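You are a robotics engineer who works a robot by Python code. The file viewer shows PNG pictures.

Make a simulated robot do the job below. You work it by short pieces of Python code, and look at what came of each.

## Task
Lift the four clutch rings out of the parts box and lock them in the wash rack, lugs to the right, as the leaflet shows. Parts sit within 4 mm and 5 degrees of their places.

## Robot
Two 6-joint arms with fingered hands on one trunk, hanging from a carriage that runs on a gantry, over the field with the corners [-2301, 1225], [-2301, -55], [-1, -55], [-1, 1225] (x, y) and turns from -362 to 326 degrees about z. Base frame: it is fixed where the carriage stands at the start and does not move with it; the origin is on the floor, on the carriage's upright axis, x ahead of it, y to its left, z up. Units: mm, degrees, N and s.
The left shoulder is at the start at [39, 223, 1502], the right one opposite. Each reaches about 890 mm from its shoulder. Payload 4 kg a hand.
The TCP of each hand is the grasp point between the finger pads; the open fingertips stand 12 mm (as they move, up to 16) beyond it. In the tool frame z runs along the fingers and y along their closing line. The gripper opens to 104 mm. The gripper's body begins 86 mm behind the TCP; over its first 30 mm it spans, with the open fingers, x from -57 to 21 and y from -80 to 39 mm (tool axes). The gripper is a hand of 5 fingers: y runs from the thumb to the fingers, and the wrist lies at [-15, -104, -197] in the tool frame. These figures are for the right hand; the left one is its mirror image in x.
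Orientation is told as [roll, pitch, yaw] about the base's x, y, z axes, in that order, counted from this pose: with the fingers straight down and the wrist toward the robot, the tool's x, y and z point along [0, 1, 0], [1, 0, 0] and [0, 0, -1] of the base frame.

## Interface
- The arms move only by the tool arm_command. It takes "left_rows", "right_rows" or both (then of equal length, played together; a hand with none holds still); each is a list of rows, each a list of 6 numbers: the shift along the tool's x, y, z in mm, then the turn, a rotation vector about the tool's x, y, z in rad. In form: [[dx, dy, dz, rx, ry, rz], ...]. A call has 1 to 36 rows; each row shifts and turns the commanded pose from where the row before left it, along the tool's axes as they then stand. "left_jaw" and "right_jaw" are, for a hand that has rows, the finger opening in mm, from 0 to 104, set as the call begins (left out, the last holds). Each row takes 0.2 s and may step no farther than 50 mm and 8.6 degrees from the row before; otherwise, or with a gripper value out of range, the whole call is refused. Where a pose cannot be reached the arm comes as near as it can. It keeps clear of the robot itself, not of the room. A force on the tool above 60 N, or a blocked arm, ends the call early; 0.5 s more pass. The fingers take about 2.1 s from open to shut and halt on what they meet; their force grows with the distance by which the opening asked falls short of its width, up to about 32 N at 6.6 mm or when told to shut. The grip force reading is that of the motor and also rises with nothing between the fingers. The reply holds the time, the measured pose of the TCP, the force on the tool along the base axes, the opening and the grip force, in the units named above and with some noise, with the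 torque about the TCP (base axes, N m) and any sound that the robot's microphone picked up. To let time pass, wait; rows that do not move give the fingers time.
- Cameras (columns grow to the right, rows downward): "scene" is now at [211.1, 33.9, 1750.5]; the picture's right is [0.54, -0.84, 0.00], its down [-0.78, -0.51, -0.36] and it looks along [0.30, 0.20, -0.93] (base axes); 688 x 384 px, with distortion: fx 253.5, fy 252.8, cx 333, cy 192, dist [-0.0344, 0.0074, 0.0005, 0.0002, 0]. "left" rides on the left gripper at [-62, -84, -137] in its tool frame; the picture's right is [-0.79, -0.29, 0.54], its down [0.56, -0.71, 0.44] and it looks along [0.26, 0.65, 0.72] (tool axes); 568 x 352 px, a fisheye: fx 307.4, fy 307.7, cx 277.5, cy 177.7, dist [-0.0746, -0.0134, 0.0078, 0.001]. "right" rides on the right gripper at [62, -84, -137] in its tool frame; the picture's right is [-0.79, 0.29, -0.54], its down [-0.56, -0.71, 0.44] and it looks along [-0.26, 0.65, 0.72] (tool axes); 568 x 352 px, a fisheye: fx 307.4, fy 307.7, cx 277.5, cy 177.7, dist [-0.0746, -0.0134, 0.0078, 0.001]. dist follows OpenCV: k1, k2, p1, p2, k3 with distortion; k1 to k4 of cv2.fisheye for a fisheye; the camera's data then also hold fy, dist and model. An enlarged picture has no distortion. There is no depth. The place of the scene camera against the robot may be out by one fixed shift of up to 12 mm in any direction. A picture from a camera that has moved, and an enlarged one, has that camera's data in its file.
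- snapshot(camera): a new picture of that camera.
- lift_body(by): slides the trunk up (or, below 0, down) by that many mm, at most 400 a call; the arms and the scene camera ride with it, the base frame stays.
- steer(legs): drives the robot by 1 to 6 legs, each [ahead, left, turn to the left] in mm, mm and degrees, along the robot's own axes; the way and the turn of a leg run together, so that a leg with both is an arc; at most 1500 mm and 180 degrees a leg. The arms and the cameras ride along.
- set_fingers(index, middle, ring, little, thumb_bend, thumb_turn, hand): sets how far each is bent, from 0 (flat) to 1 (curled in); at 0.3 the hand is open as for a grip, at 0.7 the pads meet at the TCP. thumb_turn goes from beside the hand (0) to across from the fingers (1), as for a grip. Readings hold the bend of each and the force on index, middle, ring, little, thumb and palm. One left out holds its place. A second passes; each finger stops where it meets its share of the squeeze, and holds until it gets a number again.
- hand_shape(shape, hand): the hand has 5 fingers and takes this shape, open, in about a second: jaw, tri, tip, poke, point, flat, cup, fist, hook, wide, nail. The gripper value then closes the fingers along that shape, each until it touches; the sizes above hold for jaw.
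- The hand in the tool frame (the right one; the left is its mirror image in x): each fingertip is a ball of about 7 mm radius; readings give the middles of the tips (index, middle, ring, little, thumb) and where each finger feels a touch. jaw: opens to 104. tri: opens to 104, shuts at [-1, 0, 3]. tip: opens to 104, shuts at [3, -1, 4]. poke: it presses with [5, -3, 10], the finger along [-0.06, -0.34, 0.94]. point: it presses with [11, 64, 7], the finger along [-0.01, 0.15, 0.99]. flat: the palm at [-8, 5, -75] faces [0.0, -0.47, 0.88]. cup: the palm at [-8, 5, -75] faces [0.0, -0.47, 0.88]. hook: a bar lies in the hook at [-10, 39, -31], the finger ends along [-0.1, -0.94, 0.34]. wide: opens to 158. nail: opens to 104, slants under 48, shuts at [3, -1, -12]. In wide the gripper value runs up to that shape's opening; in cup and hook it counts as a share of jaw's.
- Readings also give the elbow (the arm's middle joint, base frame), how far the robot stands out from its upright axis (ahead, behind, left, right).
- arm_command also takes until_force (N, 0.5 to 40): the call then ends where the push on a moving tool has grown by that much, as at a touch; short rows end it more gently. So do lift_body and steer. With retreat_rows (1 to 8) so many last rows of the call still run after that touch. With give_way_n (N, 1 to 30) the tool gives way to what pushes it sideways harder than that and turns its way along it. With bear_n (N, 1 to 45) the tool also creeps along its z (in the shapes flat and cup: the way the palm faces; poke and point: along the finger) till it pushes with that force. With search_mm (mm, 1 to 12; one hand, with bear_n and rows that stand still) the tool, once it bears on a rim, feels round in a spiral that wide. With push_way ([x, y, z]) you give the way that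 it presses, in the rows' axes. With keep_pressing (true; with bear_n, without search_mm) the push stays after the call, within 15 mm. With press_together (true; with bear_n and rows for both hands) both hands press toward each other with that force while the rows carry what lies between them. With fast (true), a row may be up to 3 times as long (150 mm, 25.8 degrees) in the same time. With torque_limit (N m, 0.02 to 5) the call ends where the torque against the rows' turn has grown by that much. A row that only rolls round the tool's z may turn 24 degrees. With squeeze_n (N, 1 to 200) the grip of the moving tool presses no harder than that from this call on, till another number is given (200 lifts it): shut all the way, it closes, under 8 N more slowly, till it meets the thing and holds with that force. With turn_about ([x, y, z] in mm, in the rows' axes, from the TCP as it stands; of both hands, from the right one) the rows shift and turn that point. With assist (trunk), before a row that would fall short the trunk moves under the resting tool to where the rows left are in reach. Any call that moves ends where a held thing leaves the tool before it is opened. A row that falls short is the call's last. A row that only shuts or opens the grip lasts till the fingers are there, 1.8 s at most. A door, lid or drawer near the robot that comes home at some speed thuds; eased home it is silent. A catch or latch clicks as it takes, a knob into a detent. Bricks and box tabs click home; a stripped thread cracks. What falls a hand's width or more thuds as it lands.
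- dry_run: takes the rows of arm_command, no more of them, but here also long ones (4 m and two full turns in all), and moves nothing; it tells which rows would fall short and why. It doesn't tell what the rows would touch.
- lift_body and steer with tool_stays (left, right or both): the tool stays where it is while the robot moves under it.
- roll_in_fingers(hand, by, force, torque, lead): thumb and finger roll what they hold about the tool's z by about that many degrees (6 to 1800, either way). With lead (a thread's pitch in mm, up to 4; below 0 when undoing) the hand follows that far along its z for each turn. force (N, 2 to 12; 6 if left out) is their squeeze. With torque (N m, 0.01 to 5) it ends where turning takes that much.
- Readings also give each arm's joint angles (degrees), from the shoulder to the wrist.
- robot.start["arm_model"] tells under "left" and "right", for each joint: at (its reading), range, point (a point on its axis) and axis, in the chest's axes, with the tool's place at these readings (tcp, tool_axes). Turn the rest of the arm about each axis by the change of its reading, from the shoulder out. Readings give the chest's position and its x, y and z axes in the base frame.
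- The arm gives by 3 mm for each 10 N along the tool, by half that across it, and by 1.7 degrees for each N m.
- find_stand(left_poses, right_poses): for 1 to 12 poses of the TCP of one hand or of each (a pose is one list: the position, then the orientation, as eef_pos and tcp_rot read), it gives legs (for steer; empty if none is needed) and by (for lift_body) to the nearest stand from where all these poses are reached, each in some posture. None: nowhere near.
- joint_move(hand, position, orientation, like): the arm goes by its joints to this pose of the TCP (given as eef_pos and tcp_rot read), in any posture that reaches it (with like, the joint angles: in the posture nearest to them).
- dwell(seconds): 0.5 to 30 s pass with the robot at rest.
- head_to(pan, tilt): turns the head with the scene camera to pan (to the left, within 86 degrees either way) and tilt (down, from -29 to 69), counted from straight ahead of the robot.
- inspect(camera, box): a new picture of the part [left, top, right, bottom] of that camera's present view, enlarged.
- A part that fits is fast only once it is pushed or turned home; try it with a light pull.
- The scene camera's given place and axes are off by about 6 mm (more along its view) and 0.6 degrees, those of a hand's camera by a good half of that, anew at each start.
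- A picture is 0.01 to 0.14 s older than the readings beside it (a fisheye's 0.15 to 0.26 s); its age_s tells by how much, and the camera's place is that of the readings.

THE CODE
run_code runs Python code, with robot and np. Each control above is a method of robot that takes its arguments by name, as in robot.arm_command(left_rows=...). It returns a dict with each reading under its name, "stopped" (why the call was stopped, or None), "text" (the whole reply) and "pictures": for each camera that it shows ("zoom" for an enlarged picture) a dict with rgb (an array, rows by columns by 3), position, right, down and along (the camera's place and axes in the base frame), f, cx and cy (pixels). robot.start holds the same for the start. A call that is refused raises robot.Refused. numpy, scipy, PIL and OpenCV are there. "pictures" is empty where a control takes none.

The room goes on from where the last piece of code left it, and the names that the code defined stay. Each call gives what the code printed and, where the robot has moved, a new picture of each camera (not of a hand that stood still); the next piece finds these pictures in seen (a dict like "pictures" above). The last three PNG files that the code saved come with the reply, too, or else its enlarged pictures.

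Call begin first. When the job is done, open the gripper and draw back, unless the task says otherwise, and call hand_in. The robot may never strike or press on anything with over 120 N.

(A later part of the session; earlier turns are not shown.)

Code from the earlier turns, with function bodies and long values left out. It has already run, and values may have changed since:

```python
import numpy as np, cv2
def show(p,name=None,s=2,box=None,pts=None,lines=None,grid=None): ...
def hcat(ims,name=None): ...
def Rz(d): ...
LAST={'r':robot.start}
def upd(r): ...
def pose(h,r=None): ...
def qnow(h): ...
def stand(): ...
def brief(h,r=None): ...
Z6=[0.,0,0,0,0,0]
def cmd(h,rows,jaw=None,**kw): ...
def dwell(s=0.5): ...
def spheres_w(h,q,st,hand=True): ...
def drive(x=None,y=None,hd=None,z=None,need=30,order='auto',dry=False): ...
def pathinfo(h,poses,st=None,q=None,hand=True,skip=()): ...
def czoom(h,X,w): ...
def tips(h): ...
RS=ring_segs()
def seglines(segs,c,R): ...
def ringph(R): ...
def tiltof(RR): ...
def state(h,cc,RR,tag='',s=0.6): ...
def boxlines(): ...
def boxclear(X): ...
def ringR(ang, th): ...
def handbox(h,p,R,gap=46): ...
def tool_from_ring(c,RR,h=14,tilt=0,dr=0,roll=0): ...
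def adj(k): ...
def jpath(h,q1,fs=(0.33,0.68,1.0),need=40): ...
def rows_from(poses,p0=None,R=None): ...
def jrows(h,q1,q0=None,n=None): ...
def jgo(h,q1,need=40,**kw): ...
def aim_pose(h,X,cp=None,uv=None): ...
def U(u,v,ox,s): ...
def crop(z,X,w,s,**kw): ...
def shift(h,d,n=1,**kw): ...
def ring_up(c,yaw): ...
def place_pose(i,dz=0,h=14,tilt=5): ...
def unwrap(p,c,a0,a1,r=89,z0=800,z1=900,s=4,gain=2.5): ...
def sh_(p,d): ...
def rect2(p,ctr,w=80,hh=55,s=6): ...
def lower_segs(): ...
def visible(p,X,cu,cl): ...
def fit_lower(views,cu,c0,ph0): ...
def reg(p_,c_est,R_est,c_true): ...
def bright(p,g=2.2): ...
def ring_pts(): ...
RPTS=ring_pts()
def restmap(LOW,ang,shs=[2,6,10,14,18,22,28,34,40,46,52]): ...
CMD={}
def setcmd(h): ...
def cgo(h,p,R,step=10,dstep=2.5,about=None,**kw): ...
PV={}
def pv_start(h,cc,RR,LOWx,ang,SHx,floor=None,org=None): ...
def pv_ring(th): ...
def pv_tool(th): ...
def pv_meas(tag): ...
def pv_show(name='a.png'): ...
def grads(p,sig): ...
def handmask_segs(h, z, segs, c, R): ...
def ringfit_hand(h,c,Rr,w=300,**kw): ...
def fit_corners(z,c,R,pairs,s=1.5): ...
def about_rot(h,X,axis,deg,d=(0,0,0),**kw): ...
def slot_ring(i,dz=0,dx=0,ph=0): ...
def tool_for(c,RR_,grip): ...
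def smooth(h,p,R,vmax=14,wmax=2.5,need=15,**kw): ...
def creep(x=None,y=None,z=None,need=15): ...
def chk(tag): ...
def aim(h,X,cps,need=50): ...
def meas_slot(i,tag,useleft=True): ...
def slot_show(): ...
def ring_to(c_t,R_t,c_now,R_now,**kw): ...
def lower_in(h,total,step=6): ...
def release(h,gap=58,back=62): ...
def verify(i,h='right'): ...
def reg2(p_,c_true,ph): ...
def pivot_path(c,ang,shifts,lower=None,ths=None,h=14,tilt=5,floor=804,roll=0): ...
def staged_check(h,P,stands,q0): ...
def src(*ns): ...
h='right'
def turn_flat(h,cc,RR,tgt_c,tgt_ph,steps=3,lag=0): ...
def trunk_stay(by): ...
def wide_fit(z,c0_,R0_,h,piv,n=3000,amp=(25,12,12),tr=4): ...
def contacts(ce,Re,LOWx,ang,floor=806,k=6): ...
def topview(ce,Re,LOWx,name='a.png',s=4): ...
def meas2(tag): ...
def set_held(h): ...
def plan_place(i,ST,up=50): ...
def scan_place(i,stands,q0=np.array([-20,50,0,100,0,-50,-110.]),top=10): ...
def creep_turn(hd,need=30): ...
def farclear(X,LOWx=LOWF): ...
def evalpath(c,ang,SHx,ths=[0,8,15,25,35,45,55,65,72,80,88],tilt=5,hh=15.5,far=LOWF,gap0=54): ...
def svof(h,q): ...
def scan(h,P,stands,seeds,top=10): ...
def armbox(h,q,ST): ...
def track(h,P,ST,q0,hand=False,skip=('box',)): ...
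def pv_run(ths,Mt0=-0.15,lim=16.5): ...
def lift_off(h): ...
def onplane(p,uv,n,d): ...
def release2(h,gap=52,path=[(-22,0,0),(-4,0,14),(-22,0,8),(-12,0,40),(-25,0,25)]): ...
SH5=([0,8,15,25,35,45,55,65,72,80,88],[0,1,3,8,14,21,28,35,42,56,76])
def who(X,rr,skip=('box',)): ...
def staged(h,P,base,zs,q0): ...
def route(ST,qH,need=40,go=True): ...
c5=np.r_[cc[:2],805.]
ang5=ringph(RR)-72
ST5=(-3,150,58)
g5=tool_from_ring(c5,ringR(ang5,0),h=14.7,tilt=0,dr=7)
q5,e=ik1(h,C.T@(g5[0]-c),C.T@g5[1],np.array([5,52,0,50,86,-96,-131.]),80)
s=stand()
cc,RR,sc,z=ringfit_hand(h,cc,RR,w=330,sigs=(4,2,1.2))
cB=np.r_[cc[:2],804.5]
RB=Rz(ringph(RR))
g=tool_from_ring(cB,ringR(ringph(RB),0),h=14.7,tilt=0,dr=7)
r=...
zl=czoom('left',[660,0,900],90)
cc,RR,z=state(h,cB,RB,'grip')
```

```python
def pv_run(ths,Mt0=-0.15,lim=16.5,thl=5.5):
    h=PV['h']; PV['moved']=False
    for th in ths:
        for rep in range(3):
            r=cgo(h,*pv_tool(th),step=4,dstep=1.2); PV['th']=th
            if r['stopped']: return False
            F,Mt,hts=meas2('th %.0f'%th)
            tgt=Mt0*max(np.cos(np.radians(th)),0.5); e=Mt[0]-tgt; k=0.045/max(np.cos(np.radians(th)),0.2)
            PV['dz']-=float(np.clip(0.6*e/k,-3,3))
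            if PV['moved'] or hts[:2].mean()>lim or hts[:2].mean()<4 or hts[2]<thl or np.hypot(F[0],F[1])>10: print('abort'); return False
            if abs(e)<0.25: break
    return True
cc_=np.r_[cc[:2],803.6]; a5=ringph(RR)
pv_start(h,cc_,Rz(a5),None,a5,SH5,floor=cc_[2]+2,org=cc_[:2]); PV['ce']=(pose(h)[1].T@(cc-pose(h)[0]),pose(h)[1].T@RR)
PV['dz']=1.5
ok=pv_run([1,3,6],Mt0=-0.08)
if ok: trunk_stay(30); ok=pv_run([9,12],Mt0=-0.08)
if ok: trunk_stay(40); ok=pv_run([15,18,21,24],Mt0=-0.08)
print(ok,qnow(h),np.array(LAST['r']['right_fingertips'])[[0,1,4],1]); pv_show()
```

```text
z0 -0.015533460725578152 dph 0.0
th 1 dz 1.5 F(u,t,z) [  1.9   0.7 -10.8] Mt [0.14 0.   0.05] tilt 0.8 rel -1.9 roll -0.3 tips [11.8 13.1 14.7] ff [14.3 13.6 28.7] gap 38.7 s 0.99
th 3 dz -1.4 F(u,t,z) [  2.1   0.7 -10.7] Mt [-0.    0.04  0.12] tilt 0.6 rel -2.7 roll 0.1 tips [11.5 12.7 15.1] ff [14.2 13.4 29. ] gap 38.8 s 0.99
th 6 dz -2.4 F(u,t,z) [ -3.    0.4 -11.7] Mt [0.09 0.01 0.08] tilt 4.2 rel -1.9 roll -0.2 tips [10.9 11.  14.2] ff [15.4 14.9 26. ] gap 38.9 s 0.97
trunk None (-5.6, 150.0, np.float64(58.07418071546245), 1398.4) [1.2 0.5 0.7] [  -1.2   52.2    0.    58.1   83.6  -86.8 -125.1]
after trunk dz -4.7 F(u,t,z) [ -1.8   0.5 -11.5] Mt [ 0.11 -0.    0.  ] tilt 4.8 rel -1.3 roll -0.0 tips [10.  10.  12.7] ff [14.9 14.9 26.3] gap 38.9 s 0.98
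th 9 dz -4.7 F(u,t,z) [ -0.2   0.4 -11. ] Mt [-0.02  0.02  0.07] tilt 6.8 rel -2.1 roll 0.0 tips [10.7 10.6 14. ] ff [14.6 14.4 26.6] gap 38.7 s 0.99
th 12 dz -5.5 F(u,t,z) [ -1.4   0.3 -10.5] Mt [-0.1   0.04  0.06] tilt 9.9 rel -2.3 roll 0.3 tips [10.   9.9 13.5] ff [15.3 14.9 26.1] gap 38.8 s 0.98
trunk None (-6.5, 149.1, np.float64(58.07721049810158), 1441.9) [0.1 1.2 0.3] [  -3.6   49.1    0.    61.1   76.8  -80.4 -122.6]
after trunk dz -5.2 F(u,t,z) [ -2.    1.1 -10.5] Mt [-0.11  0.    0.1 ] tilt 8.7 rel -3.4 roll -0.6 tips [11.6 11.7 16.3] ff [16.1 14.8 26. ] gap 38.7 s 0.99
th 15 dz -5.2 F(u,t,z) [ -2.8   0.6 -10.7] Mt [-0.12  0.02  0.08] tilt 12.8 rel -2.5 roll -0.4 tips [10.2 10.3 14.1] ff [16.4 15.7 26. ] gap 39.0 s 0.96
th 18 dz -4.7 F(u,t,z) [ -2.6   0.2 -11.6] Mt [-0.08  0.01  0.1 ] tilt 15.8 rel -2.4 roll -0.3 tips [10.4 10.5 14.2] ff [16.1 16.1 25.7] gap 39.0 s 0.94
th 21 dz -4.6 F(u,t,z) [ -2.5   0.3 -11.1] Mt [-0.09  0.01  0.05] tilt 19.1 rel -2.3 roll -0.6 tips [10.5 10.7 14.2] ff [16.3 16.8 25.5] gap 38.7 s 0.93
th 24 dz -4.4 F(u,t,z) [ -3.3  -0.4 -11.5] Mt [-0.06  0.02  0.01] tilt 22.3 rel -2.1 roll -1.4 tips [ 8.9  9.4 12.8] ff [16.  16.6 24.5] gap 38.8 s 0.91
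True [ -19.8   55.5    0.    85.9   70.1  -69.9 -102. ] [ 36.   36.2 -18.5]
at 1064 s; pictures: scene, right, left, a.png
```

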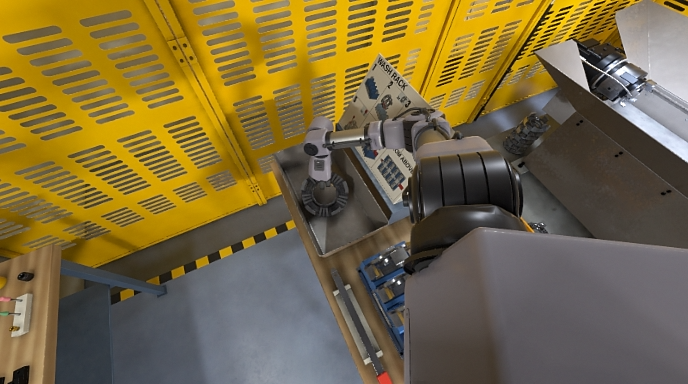

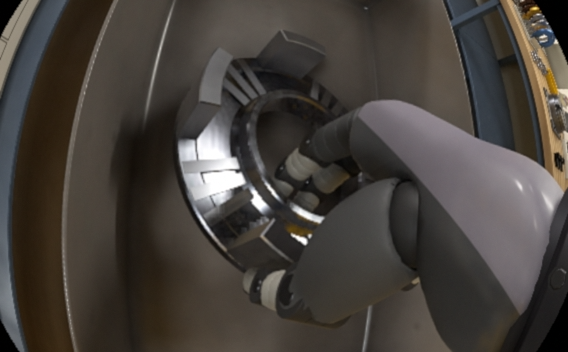

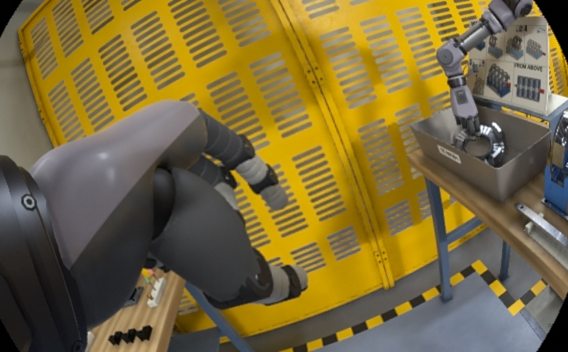

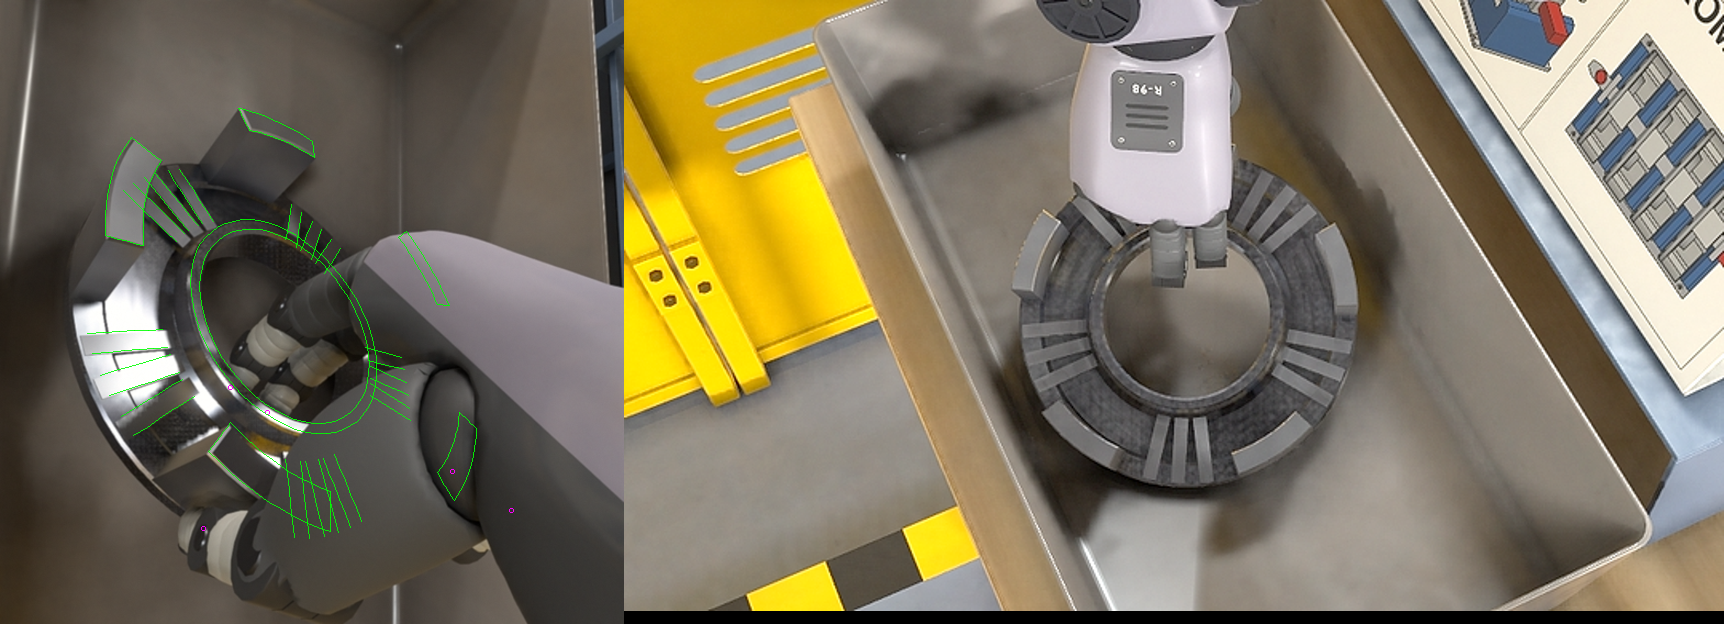

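```python
trunk_stay(65)
ok=pv_run([27,30,33,36,39,42,45,48,51,54,57,60],Mt0=-0.06)
print(ok,qnow(h),np.array(LAST['r']['right_fingertips'])[[0,1,4],1]); pv_show()
ce,Re=PV['w']; print('box',boxclear(RPTS@Re.T+ce).min(),handbox(h,*pose(h),46))
```

```text
trunk None (-5.0, 149.5, np.float64(58.07418071546245), 1506.7) [ 0.9 -1.   0.4] [  -8.7   43.4    0.    69.5   60.3  -71.3 -113.3]
after trunk dz -4.5 F(u,t,z) [ -1.3   0.2 -11.2] Mt [-0.03  0.   -0.01] tilt 22.2 rel -2.3 roll -1.3 tips [ 9.   9.4 12.9] ff [15.9 15.9 25. ] gap 38.7 s 0.92
th 27 dz -4.5 F(u,t,z) [ -2.6   0.  -11.3] Mt [-0.01  0.04  0.01] tilt 25.1 rel -2.2 roll -1.6 tips [ 9.2  9.7 13.2] ff [16.3 16.7 24.3] gap 38.8 s 0.92
th 30 dz -5.0 F(u,t,z) [ -2.6  -0.1 -11.3] Mt [-0.12  0.    0.03] tilt 27.5 rel -2.7 roll -1.1 tips [ 9.   9.3 13.2] ff [15.7 17.2 24.1] gap 38.9 s 0.94
th 33 dz -4.2 F(u,t,z) [ -2.3   0.4 -11.4] Mt [-0.06 -0.01  0.03] tilt 30.9 rel -2.4 roll -1.0 tips [ 9.4  9.6 13.3] ff [16.9 17.4 24.6] gap 39.1 s 0.95
th 36 dz -4.1 F(u,t,z) [ -1.6   0.1 -11. ] Mt [-0.1   0.01  0.05] tilt 33.9 rel -2.4 roll -1.6 tips [ 8.4  8.8 12.4] ff [15.9 17.4 24.8] gap 39.4 s 0.96
th 39 dz -3.5 F(u,t,z) [ -1.5   0.  -11.7] Mt [ 0.    0.04 -0.02] tilt 37.0 rel -2.1 roll -0.6 tips [ 8.8  8.6 12.4] ff [15.7 17.7 24.1] gap 39.5 s 0.95
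th 42 dz -4.0 F(u,t,z) [ -3.   -0.6 -11.7] Mt [-0.08  0.01 -0.04] tilt 39.6 rel -2.4 roll -0.5 tips [ 8.8  8.5 12.6] ff [16.  18.4 23.1] gap 39.9 s 0.96
th 45 dz -3.7 F(u,t,z) [ -2.3  -0.  -11.8] Mt [-0.04  0.05 -0.03] tilt 42.5 rel -2.5 roll -0.9 tips [ 9.1  8.9 13. ] ff [16.2 17.8 22.8] gap 39.8 s 0.96
th 48 dz -3.7 F(u,t,z) [ -1.8  -0.3 -11.3] Mt [-0.11  0.02  0.  ] tilt 45.4 rel -2.6 roll -0.8 tips [ 8.8  8.6 12.9] ff [16.4 17.7 23. ] gap 39.8 s 0.96
th 51 dz -3.1 F(u,t,z) [ -2.1  -0.1 -12.2] Mt [-0.12 -0.01  0.03] tilt 48.6 rel -2.7 roll -1.5 tips [ 8.7  8.8 12.6] ff [16.5 18.8 22.7] gap 39.8 s 0.96
th 54 dz -2.4 F(u,t,z) [ -1.4   0.  -11.8] Mt [-0.09  0.01 -0.02] tilt 51.5 rel -2.8 roll -1.3 tips [ 9.   9.  12.9] ff [16.5 18.3 23.4] gap 39.8 s 0.95
th 57 dz -2.0 F(u,t,z) [ -1.9  -0.2 -11.7] Mt [-0.07 -0.03 -0.04] tilt 54.5 rel -2.8 roll -1.3 tips [ 8.4  9.  12.9] ff [16.5 19.  22.7] gap 40.0 s 0.96
th 60 dz -1.7 F(u,t,z) [ -2.1  -0.1 -12.1] Mt [-0.15  0.   -0.02] tilt 57.3 rel -2.9 roll -1.4 tips [ 8.4  9.1 13.2] ff [16.8 19.1 22.7] gap 40.0 s 0.96
True [-21.8  27.5   0.   99.8   2.4 -78.5 -83.6] [ 37.8  37.8 -17.3]
box 10.087255957889113 63.38290491185279
at 1086 s; pictures: scene, right, left, a.png
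```

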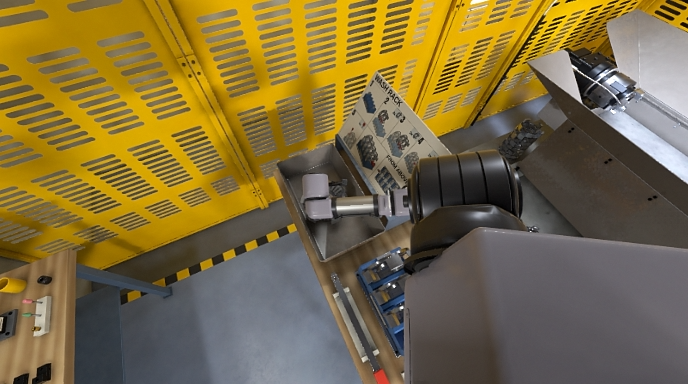

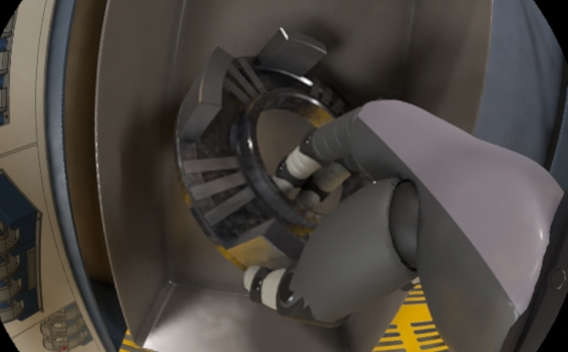

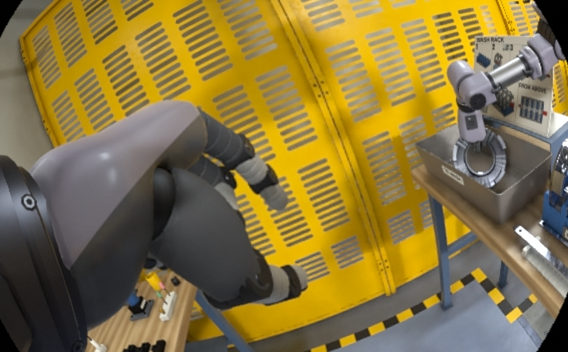

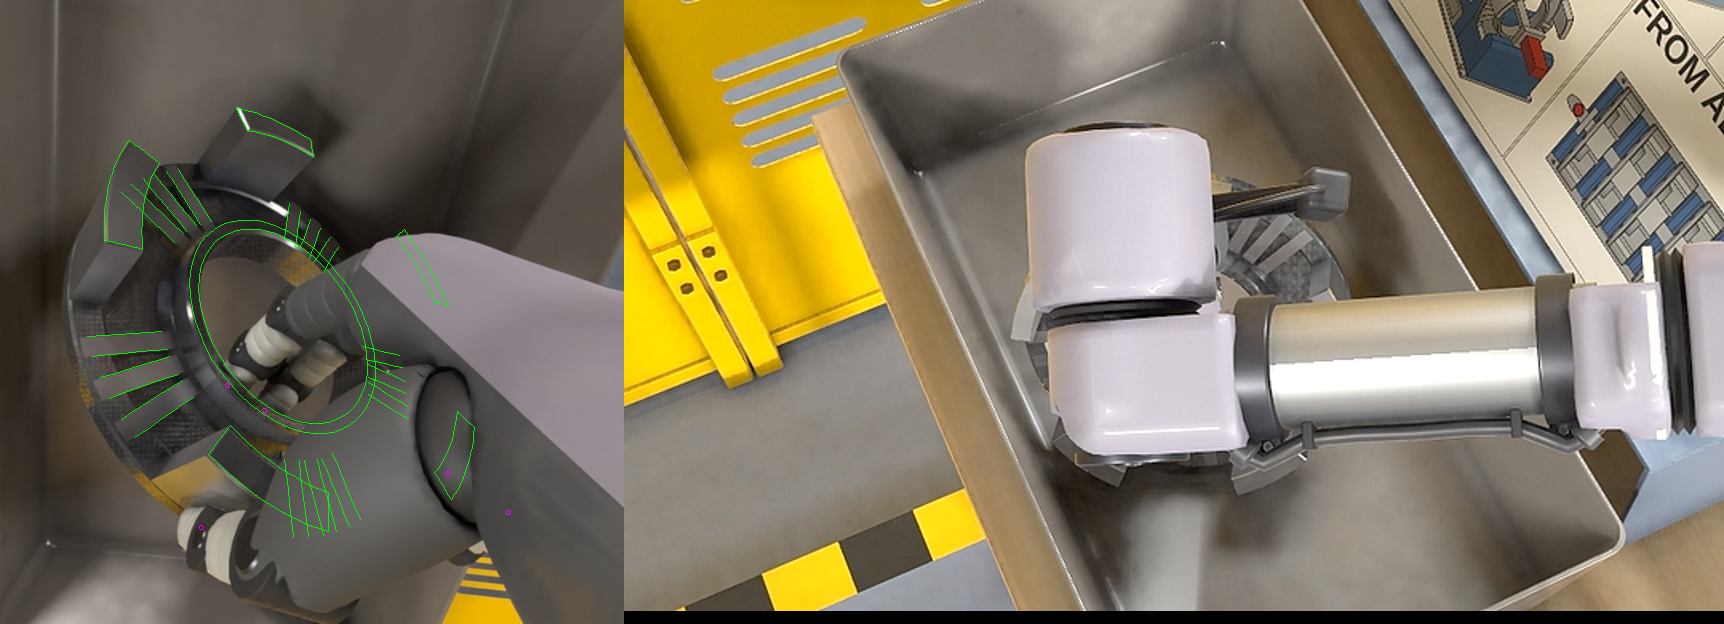

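```python
Prest=[pv_tool(th) for th in [66,72,78,84]]
for z in [1507,1540]: staged('right',Prest,stand()[:3],[z]*4,qnow(h))
ok=pv_run([63,66,69,72,74,76,78,80,82,84],Mt0=-0.06)
print(ok,qnow(h),np.array(LAST['r']['right_fingertips'])[[0,1,4],1]); pv_show()
ce,Re=PV['w']; print('box',boxclear(RPTS@Re.T+ce).min(),handbox(h,*pose(h),46))
```

```text
(-5.1, 149.6, np.float64(58.07721049810158), 1507) e0 [-21.  22.   0.  99.  -9. -79. -84.] mm 36 sv 93 (84, 'leaflet', 2)
(-5.1, 149.6, np.float64(58.07721049810158), 1507) e0 [-20.  17.   0.  97. -20. -79. -83.] mm 36 sv 96 (86, 'rings', 4)
(-5.1, 149.6, np.float64(58.07721049810158), 1507) e0 [-20.  13.   0.  94. -30. -77. -81.] mm 36 sv 96 (67, 'rings', 5)
(-5.1, 149.6, np.float64(58.07721049810158), 1507) e0 [-19.  10.   0.  90. -39. -75. -78.] mm 33 sv 94 (48, 'rings', 5)
(-5.1, 149.6, np.float64(58.07721049810158), 1540) e0 [-19.  19.   0.  92. -12. -74. -83.] mm 41 sv 96 (109, 'leaflet', 2)
(-5.1, 149.6, np.float64(58.07721049810158), 1540) e0 [-19.  15.   0.  90. -22. -73. -81.] mm 38 sv 95 (96, 'rings', 5)
(-5.1, 149.6, np.float64(58.07721049810158), 1540) e0 [-18.  12.   0.  86. -32. -72. -78.] mm 35 sv 92 (75, 'rings', 5)
(-5.1, 149.6, np.float64(58.07721049810158), 1540) e0 [-17.   9.   0.  82. -42. -70. -74.] mm 32 sv 89 (57, 'rings', 5)
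th 63 dz -1.0 F(u,t,z) [ -1.5  -0.2 -12.5] Mt [-0.08  0.   -0.01] tilt 60.1 rel -3.0 roll -1.2 tips [ 9.3  9.9 14.1] ff [16.6 19.1 22.3] gap 40.6 s 0.95
th 66 dz -0.7 F(u,t,z) [ -0.4  -0.  -11.9] Mt [-0.03  0.01 -0.  ] tilt 64.0 rel -2.5 roll -1.5 tips [ 9.3 10.6 13.7] ff [16.6 18.6 23.3] gap 40.9 s 0.93
th 69 dz -0.7 F(u,t,z) [ 0.4 -0.  -8.9] Mt [0.   0.03 0.  ] tilt 66.5 rel -3.1 roll -1.7 tips [ 9.7 10.7 14.6] ff [16.5 18.  25.3] gap 40.2 s 0.92
th 72 dz -0.8 F(u,t,z) [ 0.  -0.  -7.7] Mt [-0.11  0.01  0.06] tilt 68.9 rel -3.4 roll -2.4 tips [ 9.8 11.1 15.2] ff [16.2 17.6 25.3] gap 40.2 s 0.92
th 74 dz -0.5 F(u,t,z) [ -2.   -0.7 -10.5] Mt [-0.22  0.02 -0.11] tilt 69.8 rel -3.9 roll -2.0 tips [ 9.5 11.7 15.2] ff [15.9 18.4 22.6] gap 40.2 s 0.92
th 76 dz 0.2 F(u,t,z) [ -2.4   0.3 -12.2] Mt [-0.29  0.03 -0.04] tilt 71.3 rel -4.3 roll -2.0 tips [ 9.3 11.5 15.5] ff [17.4 19.4 22.3] gap 40.1 s 0.92
th 76 dz 1.0 F(u,t,z) [ -2.    0.3 -13.2] Mt [-0.15  0.05 -0.04] tilt 72.2 rel -3.7 roll -2.2 tips [ 9.6 10.3 15.3] ff [17.7 20.  22.3] gap 40.5 s 0.92
th 78 dz 1.4 F(u,t,z) [ -1.9   0.  -13.6] Mt [-0.13 -0.01 -0.01] tilt 74.3 rel -3.6 roll -2.1 tips [ 9.9 10.6 16.2] ff [17.8 20.1 22.5] gap 40.6 s 0.92
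th 80 dz 1.7 F(u,t,z) [ -1.3  -0.1 -14. ] Mt [-0.17  0.02 -0.04] tilt 76.5 rel -3.6 roll -2.5 tips [10.1 10.9 16.4] ff [18.2 20.2 22.2] gap 40.5 s 0.92
th 82 dz 2.1 F(u,t,z) [ -1.1  -0.3 -14.3] Mt [-0.07 -0.04 -0.03] tilt 78.7 rel -3.3 roll -2.6 tips [11.9 12.8 16.6] ff [18.7 20.1 22.3] gap 41.0 s 0.92
th 84 dz 2.2 F(u,t,z) [ -1.3   0.4 -14.3] Mt [-0.12  0.   -0.02] tilt 80.7 rel -3.3 roll -2.9 tips [10.7 12.8 16.6] ff [18.  20.8 22.6] gap 41.7 s 0.92
True [-19.3  10.4   0.   91.  -38.8 -75.4 -78.4] [ 38.6  37.7 -17. ]
box 12.809336753274124 41.97684454148989
at 1102 s; pictures: scene, right, a.png
```

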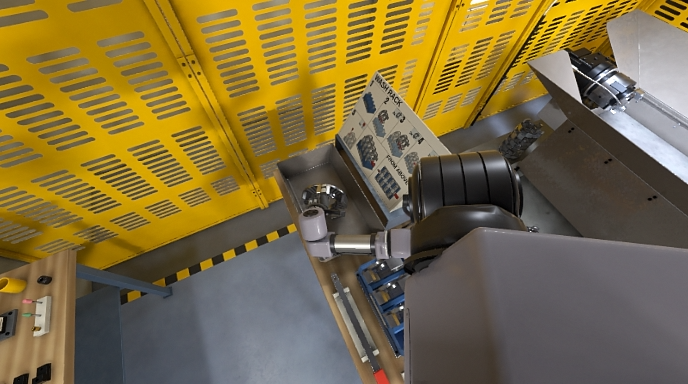

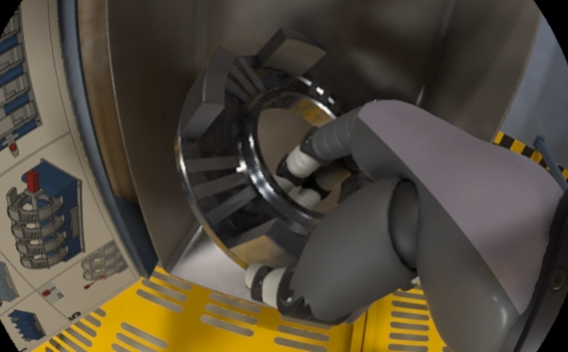

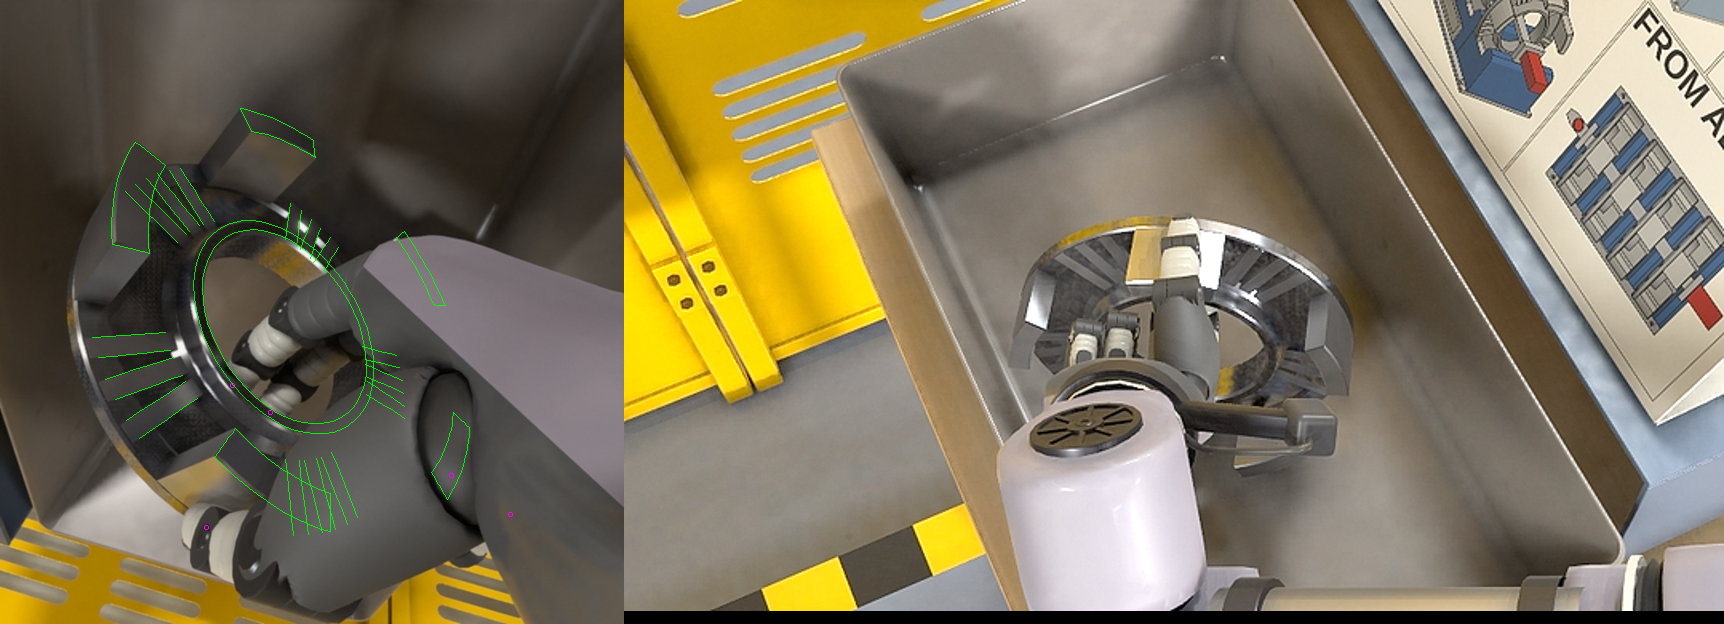

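```python
lift_off(h)
r=upd(robot.lift_body(by=float(1600-stand()[3]),until_force=20)); print(r['stopped'],stand()); setcmd(h); chk('raised')
print(PV['w'][0],pose(h)[0],qnow(h),np.array(LAST['r']['right_fingertips'])[[0,1,4]],LAST['r']['right_bend'])
scan_place(3,[(x,y,hd,z) for x in [-700,-740,-780] for y in [100,140,180] for hd in [35,40,45] for z in [1380,1420]],top=8)
plan_place(3,(-750,130,38,1410),up=80)
```

```text
up 0 dz 2.4 F(u,t,z) [ -0.7  -0.4 -16.5] Mt [-0.   -0.03 -0.06] tilt 82.3 rel -1.9 roll -2.9 tips [10.5 11.3 14.6] ff [19.2 21.4 21.7] gap 42.5 s 0.90
up 1 dz 2.4 F(u,t,z) [ -0.9   0.2 -15.8] Mt [-0.04  0.01  0.04] tilt 83.9 rel -0.2 roll -3.7 tips [11.2 12.9 16. ] ff [20.8 22.1 25. ] gap 45.0 s 0.87
up 2 dz 2.4 F(u,t,z) [ -0.1  -0.6 -19.6] Mt [0.04 0.   0.06] tilt 85.4 rel 1.1 roll -4.1 tips [11.6 13.7 14.8] ff [22.3 23.2 23.4] gap 45.8 s 0.86
up 15 dz 2.4 F(u,t,z) [  0.2   0.1 -19.6] Mt [ 0.06 -0.02 -0.01] tilt 85.4 rel 1.1 roll -3.9 tips [11.6 13.8 15.9] ff [22.4 23.1 23.4] gap 45.9 s 0.89
up 45 dz 2.4 F(u,t,z) [ -0.1   0.2 -19.8] Mt [0.06 0.01 0.02] tilt 85.5 rel 1.2 roll -3.8 tips [11.5 13.6 15.6] ff [22.4 23.1 23.5] gap 45.9 s 0.93
None (-6.1, 149.6, np.float64(58.07418071546245), 1598.6)
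raised dz 2.4 F(u,t,z) [ -0.1   0.1 -19.9] Mt [ 0.03 -0.    0.01] tilt 85.9 rel 1.5 roll -4.0 tips [11.5 13.7 15.4] ff [22.3 23.  23.7] gap 46.1 s 0.86
[ 572.23   81.73 1034.5 ] [ 564.7   87.8 1115.9] [-21.4  12.3   0.  102.2 -36.2 -83.1 -83.5] [[  8.6  43.4   4.5]
 [ -9.6  42.7   3.6]
 [ -1.8 -11.6  -0.1]] [0.42, 0.42, 1.0, 1.0, 0.63, 1.0]
(69, (-780, 100, 45, 1420), array([  -4.,   47.,    0.,   98.,    6.,  -57., -120.]), {'mm': 36, 'cl': 109, 'sv': 69})
(68, (-780, 100, 40, 1420), array([   7.,   35.,    0.,   94.,    3.,  -59., -134.]), {'mm': 38, 'cl': 109, 'sv': 68})
(68, (-780, 140, 40, 1420), array([   1.,   43.,    0.,   95.,    8.,  -55., -129.]), {'mm': 37, 'cl': 109, 'sv': 68})
(66, (-740, 140, 35, 1420), array([   4.,   33.,    0.,  101.,    3.,  -60., -137.]), {'mm': 33, 'cl': 109, 'sv': 72})
(66, (-740, 180, 35, 1420), array([  -2.,   42.,    0.,  102.,    8.,  -56., -131.]), {'mm': 33, 'cl': 109, 'sv': 71})
(66, (-780, 100, 40, 1380), array([   9.,   38.,    0.,   99.,    6.,  -65., -134.]), {'mm': 33, 'cl': 109, 'sv': 76})
(64, (-740, 100, 40, 1420), array([   0.,   36.,    0.,  103.,    1.,  -62., -129.]), {'mm': 32, 'cl': 109, 'sv': 72})
(64, (-780, 180, 35, 1380), array([   7.,   43.,    0.,   97.,   14.,  -59., -137.]), {'mm': 32, 'cl': 109, 'sv': 66})
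up {'q': array([-22.3,  16.5,   0. , 117.2, -32.2, -95.7, -90. ]), 'mm': 19, 'cl': 57, 'sv': 88}
right translate [110, 110, 79, 28, 28, 28, 67, 139, 197] turn [197, 195, 196, 203, 213, 228] arc [110, 110, 72, 28, 28, 31, 84, 153, 228]
left translate [519, 521, 523, 525, 527, 529, 531, 533, 535] turn [535, 533, 530, 528, 528, 531] arc [519, 522, 521, 520, 521, 522, 524, 527, 531]
tool after drive [-235.01 -123.84 1196.33]
to hover [  37.24    2.29 1288.42] {'q': array([   1.4,   38.6,    0. ,  101.6,    5. ,  -60.7, -131.2]), 'mm': 22, 'cl': 126, 'sv': 78}
seat {'q': array([   1.9,   28.5,    0. ,   83.9,   -4.6,  -43.5, -132.3]), 'mm': 40, 'cl': 109, 'sv': 74}
back {'q': array([ -13.5,   34.4,    0. ,  112.1,   -5.7,  -59.2, -122.8]), 'mm': 32, 'cl': 121, 'sv': 76}
at 1118 s; pictures: scene, right, left, 1838_zoom.png, 1842_zoom.png, 1846_zoom.png
```

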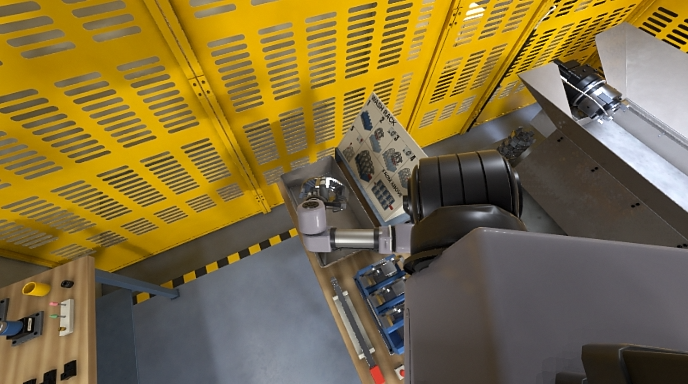

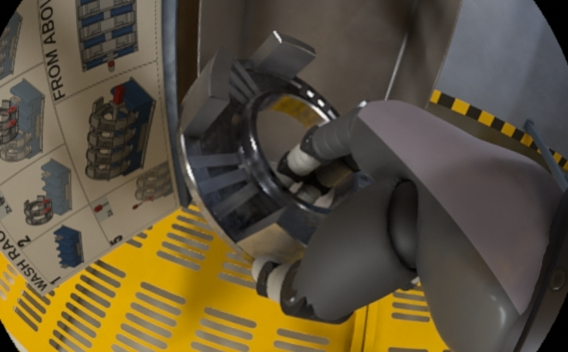

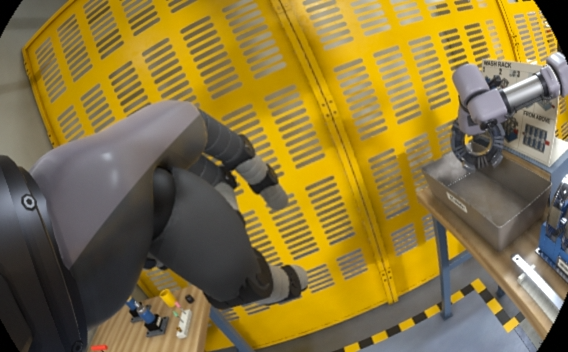

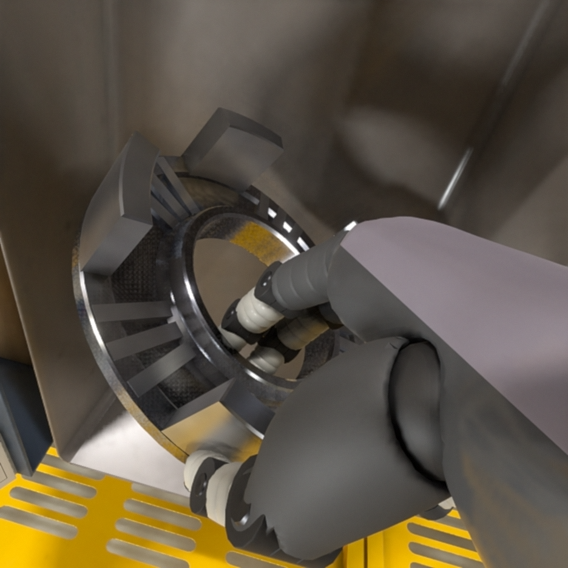

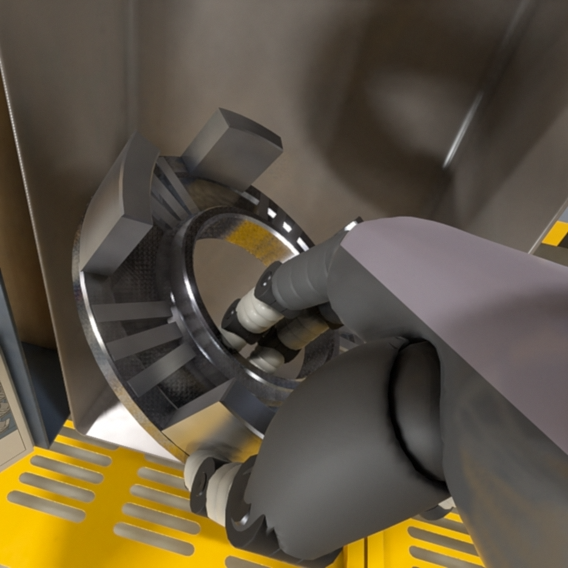

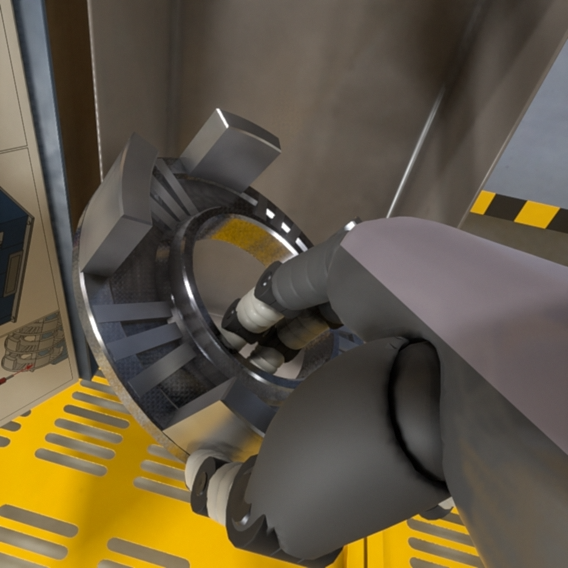

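```python
STP=(-770,130,40,1410)
creep(z=1618)
smooth(h,CMD[h][0]+[0,0,85],CMD[h][1],vmax=8); chk('up')
creep(x=-480,y=150,need=35); creep_turn(STP[2]); chk('mid')
s=stand(); p_,R_=tool_for(*slot_ring(3,dz=125+s[3]-STP[3]),PV['ce']); p_=p_+[s[0]-STP[0],s[1]-STP[1],0]; print(p_)
print(pathinfo(h,[(p_,R_)]))
```

```text
drive clearance 30
creep None [  -5.4   148.2    58.07 1619.7 ] 1119.7
path {'q': array([-21.7,  16.1,   0. , 117.4, -32.5, -96.1, -90.8]), 'mm': 19, 'cl': 78, 'sv': 88}
up dz 2.4 F(u,t,z) [  0.1  -0.3 -19.7] Mt [ 0.06  0.02 -0.01] tilt 86.4 rel 2.1 roll -3.8 tips [10.5 12.6 13.8] ff [22.2 23.  23.5] gap 46.1 s 0.89
drive clearance 52
creep None [-480.9   151.6    58.24 1618.1 ] 1133.8
turn clear 52
None (-480.9, 151.7, np.float64(39.83564799926431), 1618.1) 1136.8
mid dz 2.4 F(u,t,z) [  0.2  -0.1 -19.6] Mt [ 0.04 -0.01 -0.02] tilt 86.8 rel 2.6 roll -3.3 tips [10.9 12.8 13.5] ff [22.4 22.6 23.6] gap 46.1 s 0.93
[ 327.94   24.22 1320.24]
{'q': array([   2.4,   43.3,    0. ,   99.8,    9. ,  -61.8, -129.3]), 'mm': 20, 'cl': 63, 'sv': 71}
at 1137 s; pictures: scene, right, left, 1852_zoom.png, 1857_zoom.png
```

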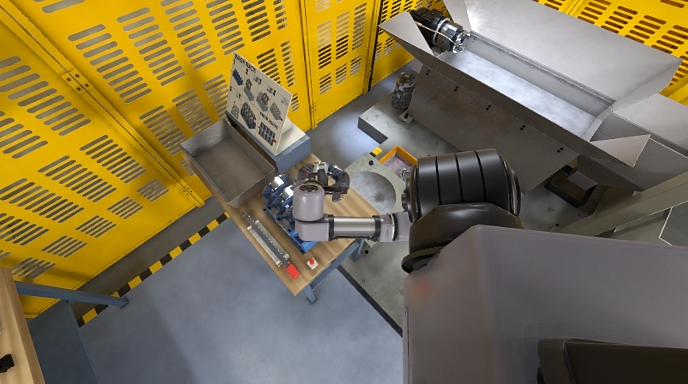

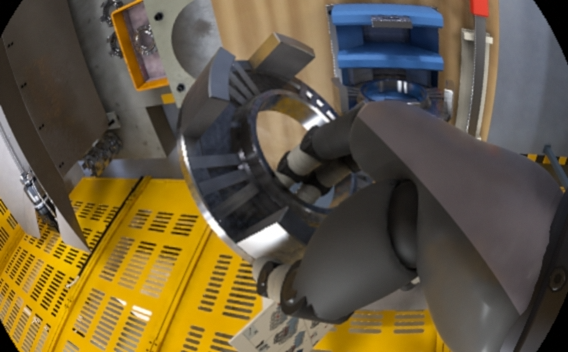

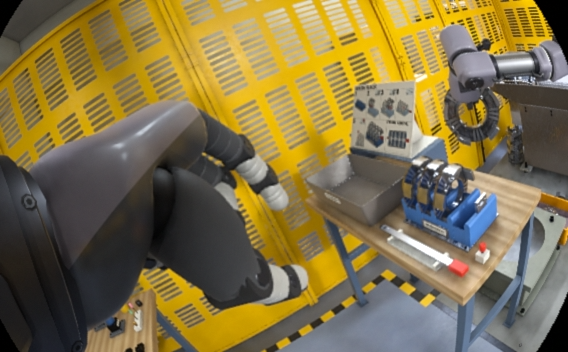

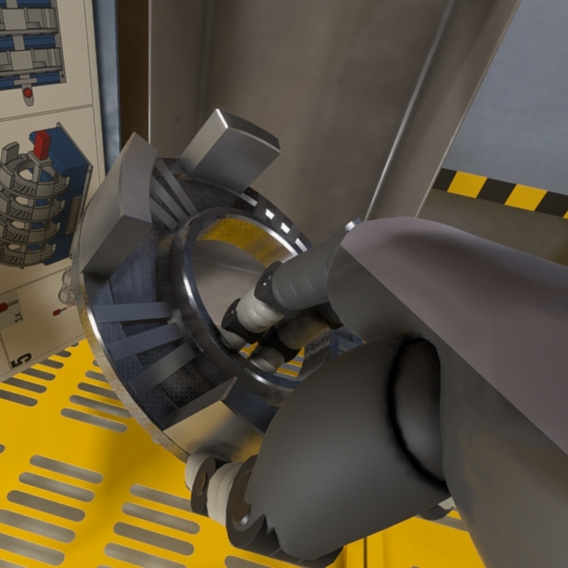

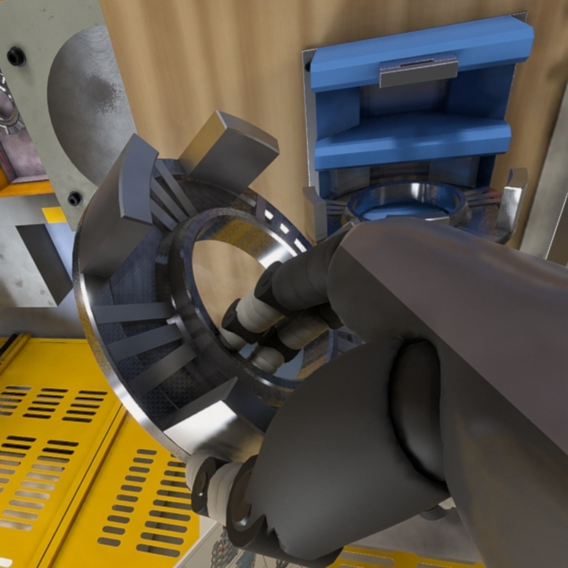

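```python
smooth(h,p_,R_,need=30); chk('arm')
creep(x=STP[0],y=STP[1]); chk('there')
creep(z=STP[3],need=12)
F,Mt,c2,R2=meas_slot(3,'hover')
ring_to(*slot_ring(3,dz=112,dx=0.5),c2,R2)
F,Mt,c2,R2=meas_slot(3,'112'); slot_show()
```

```text
path {'q': array([   2.5,   43.1,    0. ,   99.8,    9. ,  -61.9, -129.4]), 'mm': 20, 'cl': 63, 'sv': 71}
arm dz 2.4 F(u,t,z) [ -0.1   0.3 -19.8] Mt [-0.04  0.02 -0.05] tilt 89.6 rel 2.6 roll -3.5 tips [11.1 13.1 12.4] ff [21.9 23.1 23.2] gap 46.7 s 0.88
drive clearance 150
creep None [-768.8   129.8    39.86 1618.  ] 1153.3
there dz 2.4 F(u,t,z) [  0.1   0.1 -19.5] Mt [-0.    0.02 -0.06] tilt 89.5 rel 2.5 roll -3.9 tips [11.1 13.2 12.4] ff [21.9 23.1 23.2] gap 46.7 s 0.88
drive clearance 20
creep None [-769.3   131.     39.86 1413.  ] 1167.3
hover dz 2.4 F(u,t,z) [ -0.3  -0.2 -20. ] Mt [-0.03  0.05 -0.07] tilt 88.9 rel 1.9 roll -3.7 tips [12.4 14.5 14.3] ff [21.7 23.1 23.2] gap 46.7 s 0.91
   rack seen off [ 1.5 -0.5 -0.8] ring-slot own [ -0.2   1.  123.6] both [  1.5   1.6 121.2] rot [-1.2  1.4 -0.1] bottom x -0.5
path {'q': array([  -0.1,   43.2,    0. ,   99. ,    7.7,  -57.4, -127. ]), 'mm': 45, 'cl': 16, 'sv': 81}
112 dz 2.4 F(u,t,z) [  0.2   0.3 -19.5] Mt [-0.09  0.01 -0.12] tilt 90.2 rel 1.8 roll -3.6 tips [12.4 14.4 14.3] ff [21.5 23.4 23.1] gap 46.5 s 0.89
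   rack seen off [-0.6  1.2 -0.2] ring-slot own [  0.1  -0.2 113.7] both [  1.6   0.1 112.3] rot [-0.1 -0.1 -0.3] bottom x 1.7
at 1170 s; pictures: scene, right, left, a.png
```

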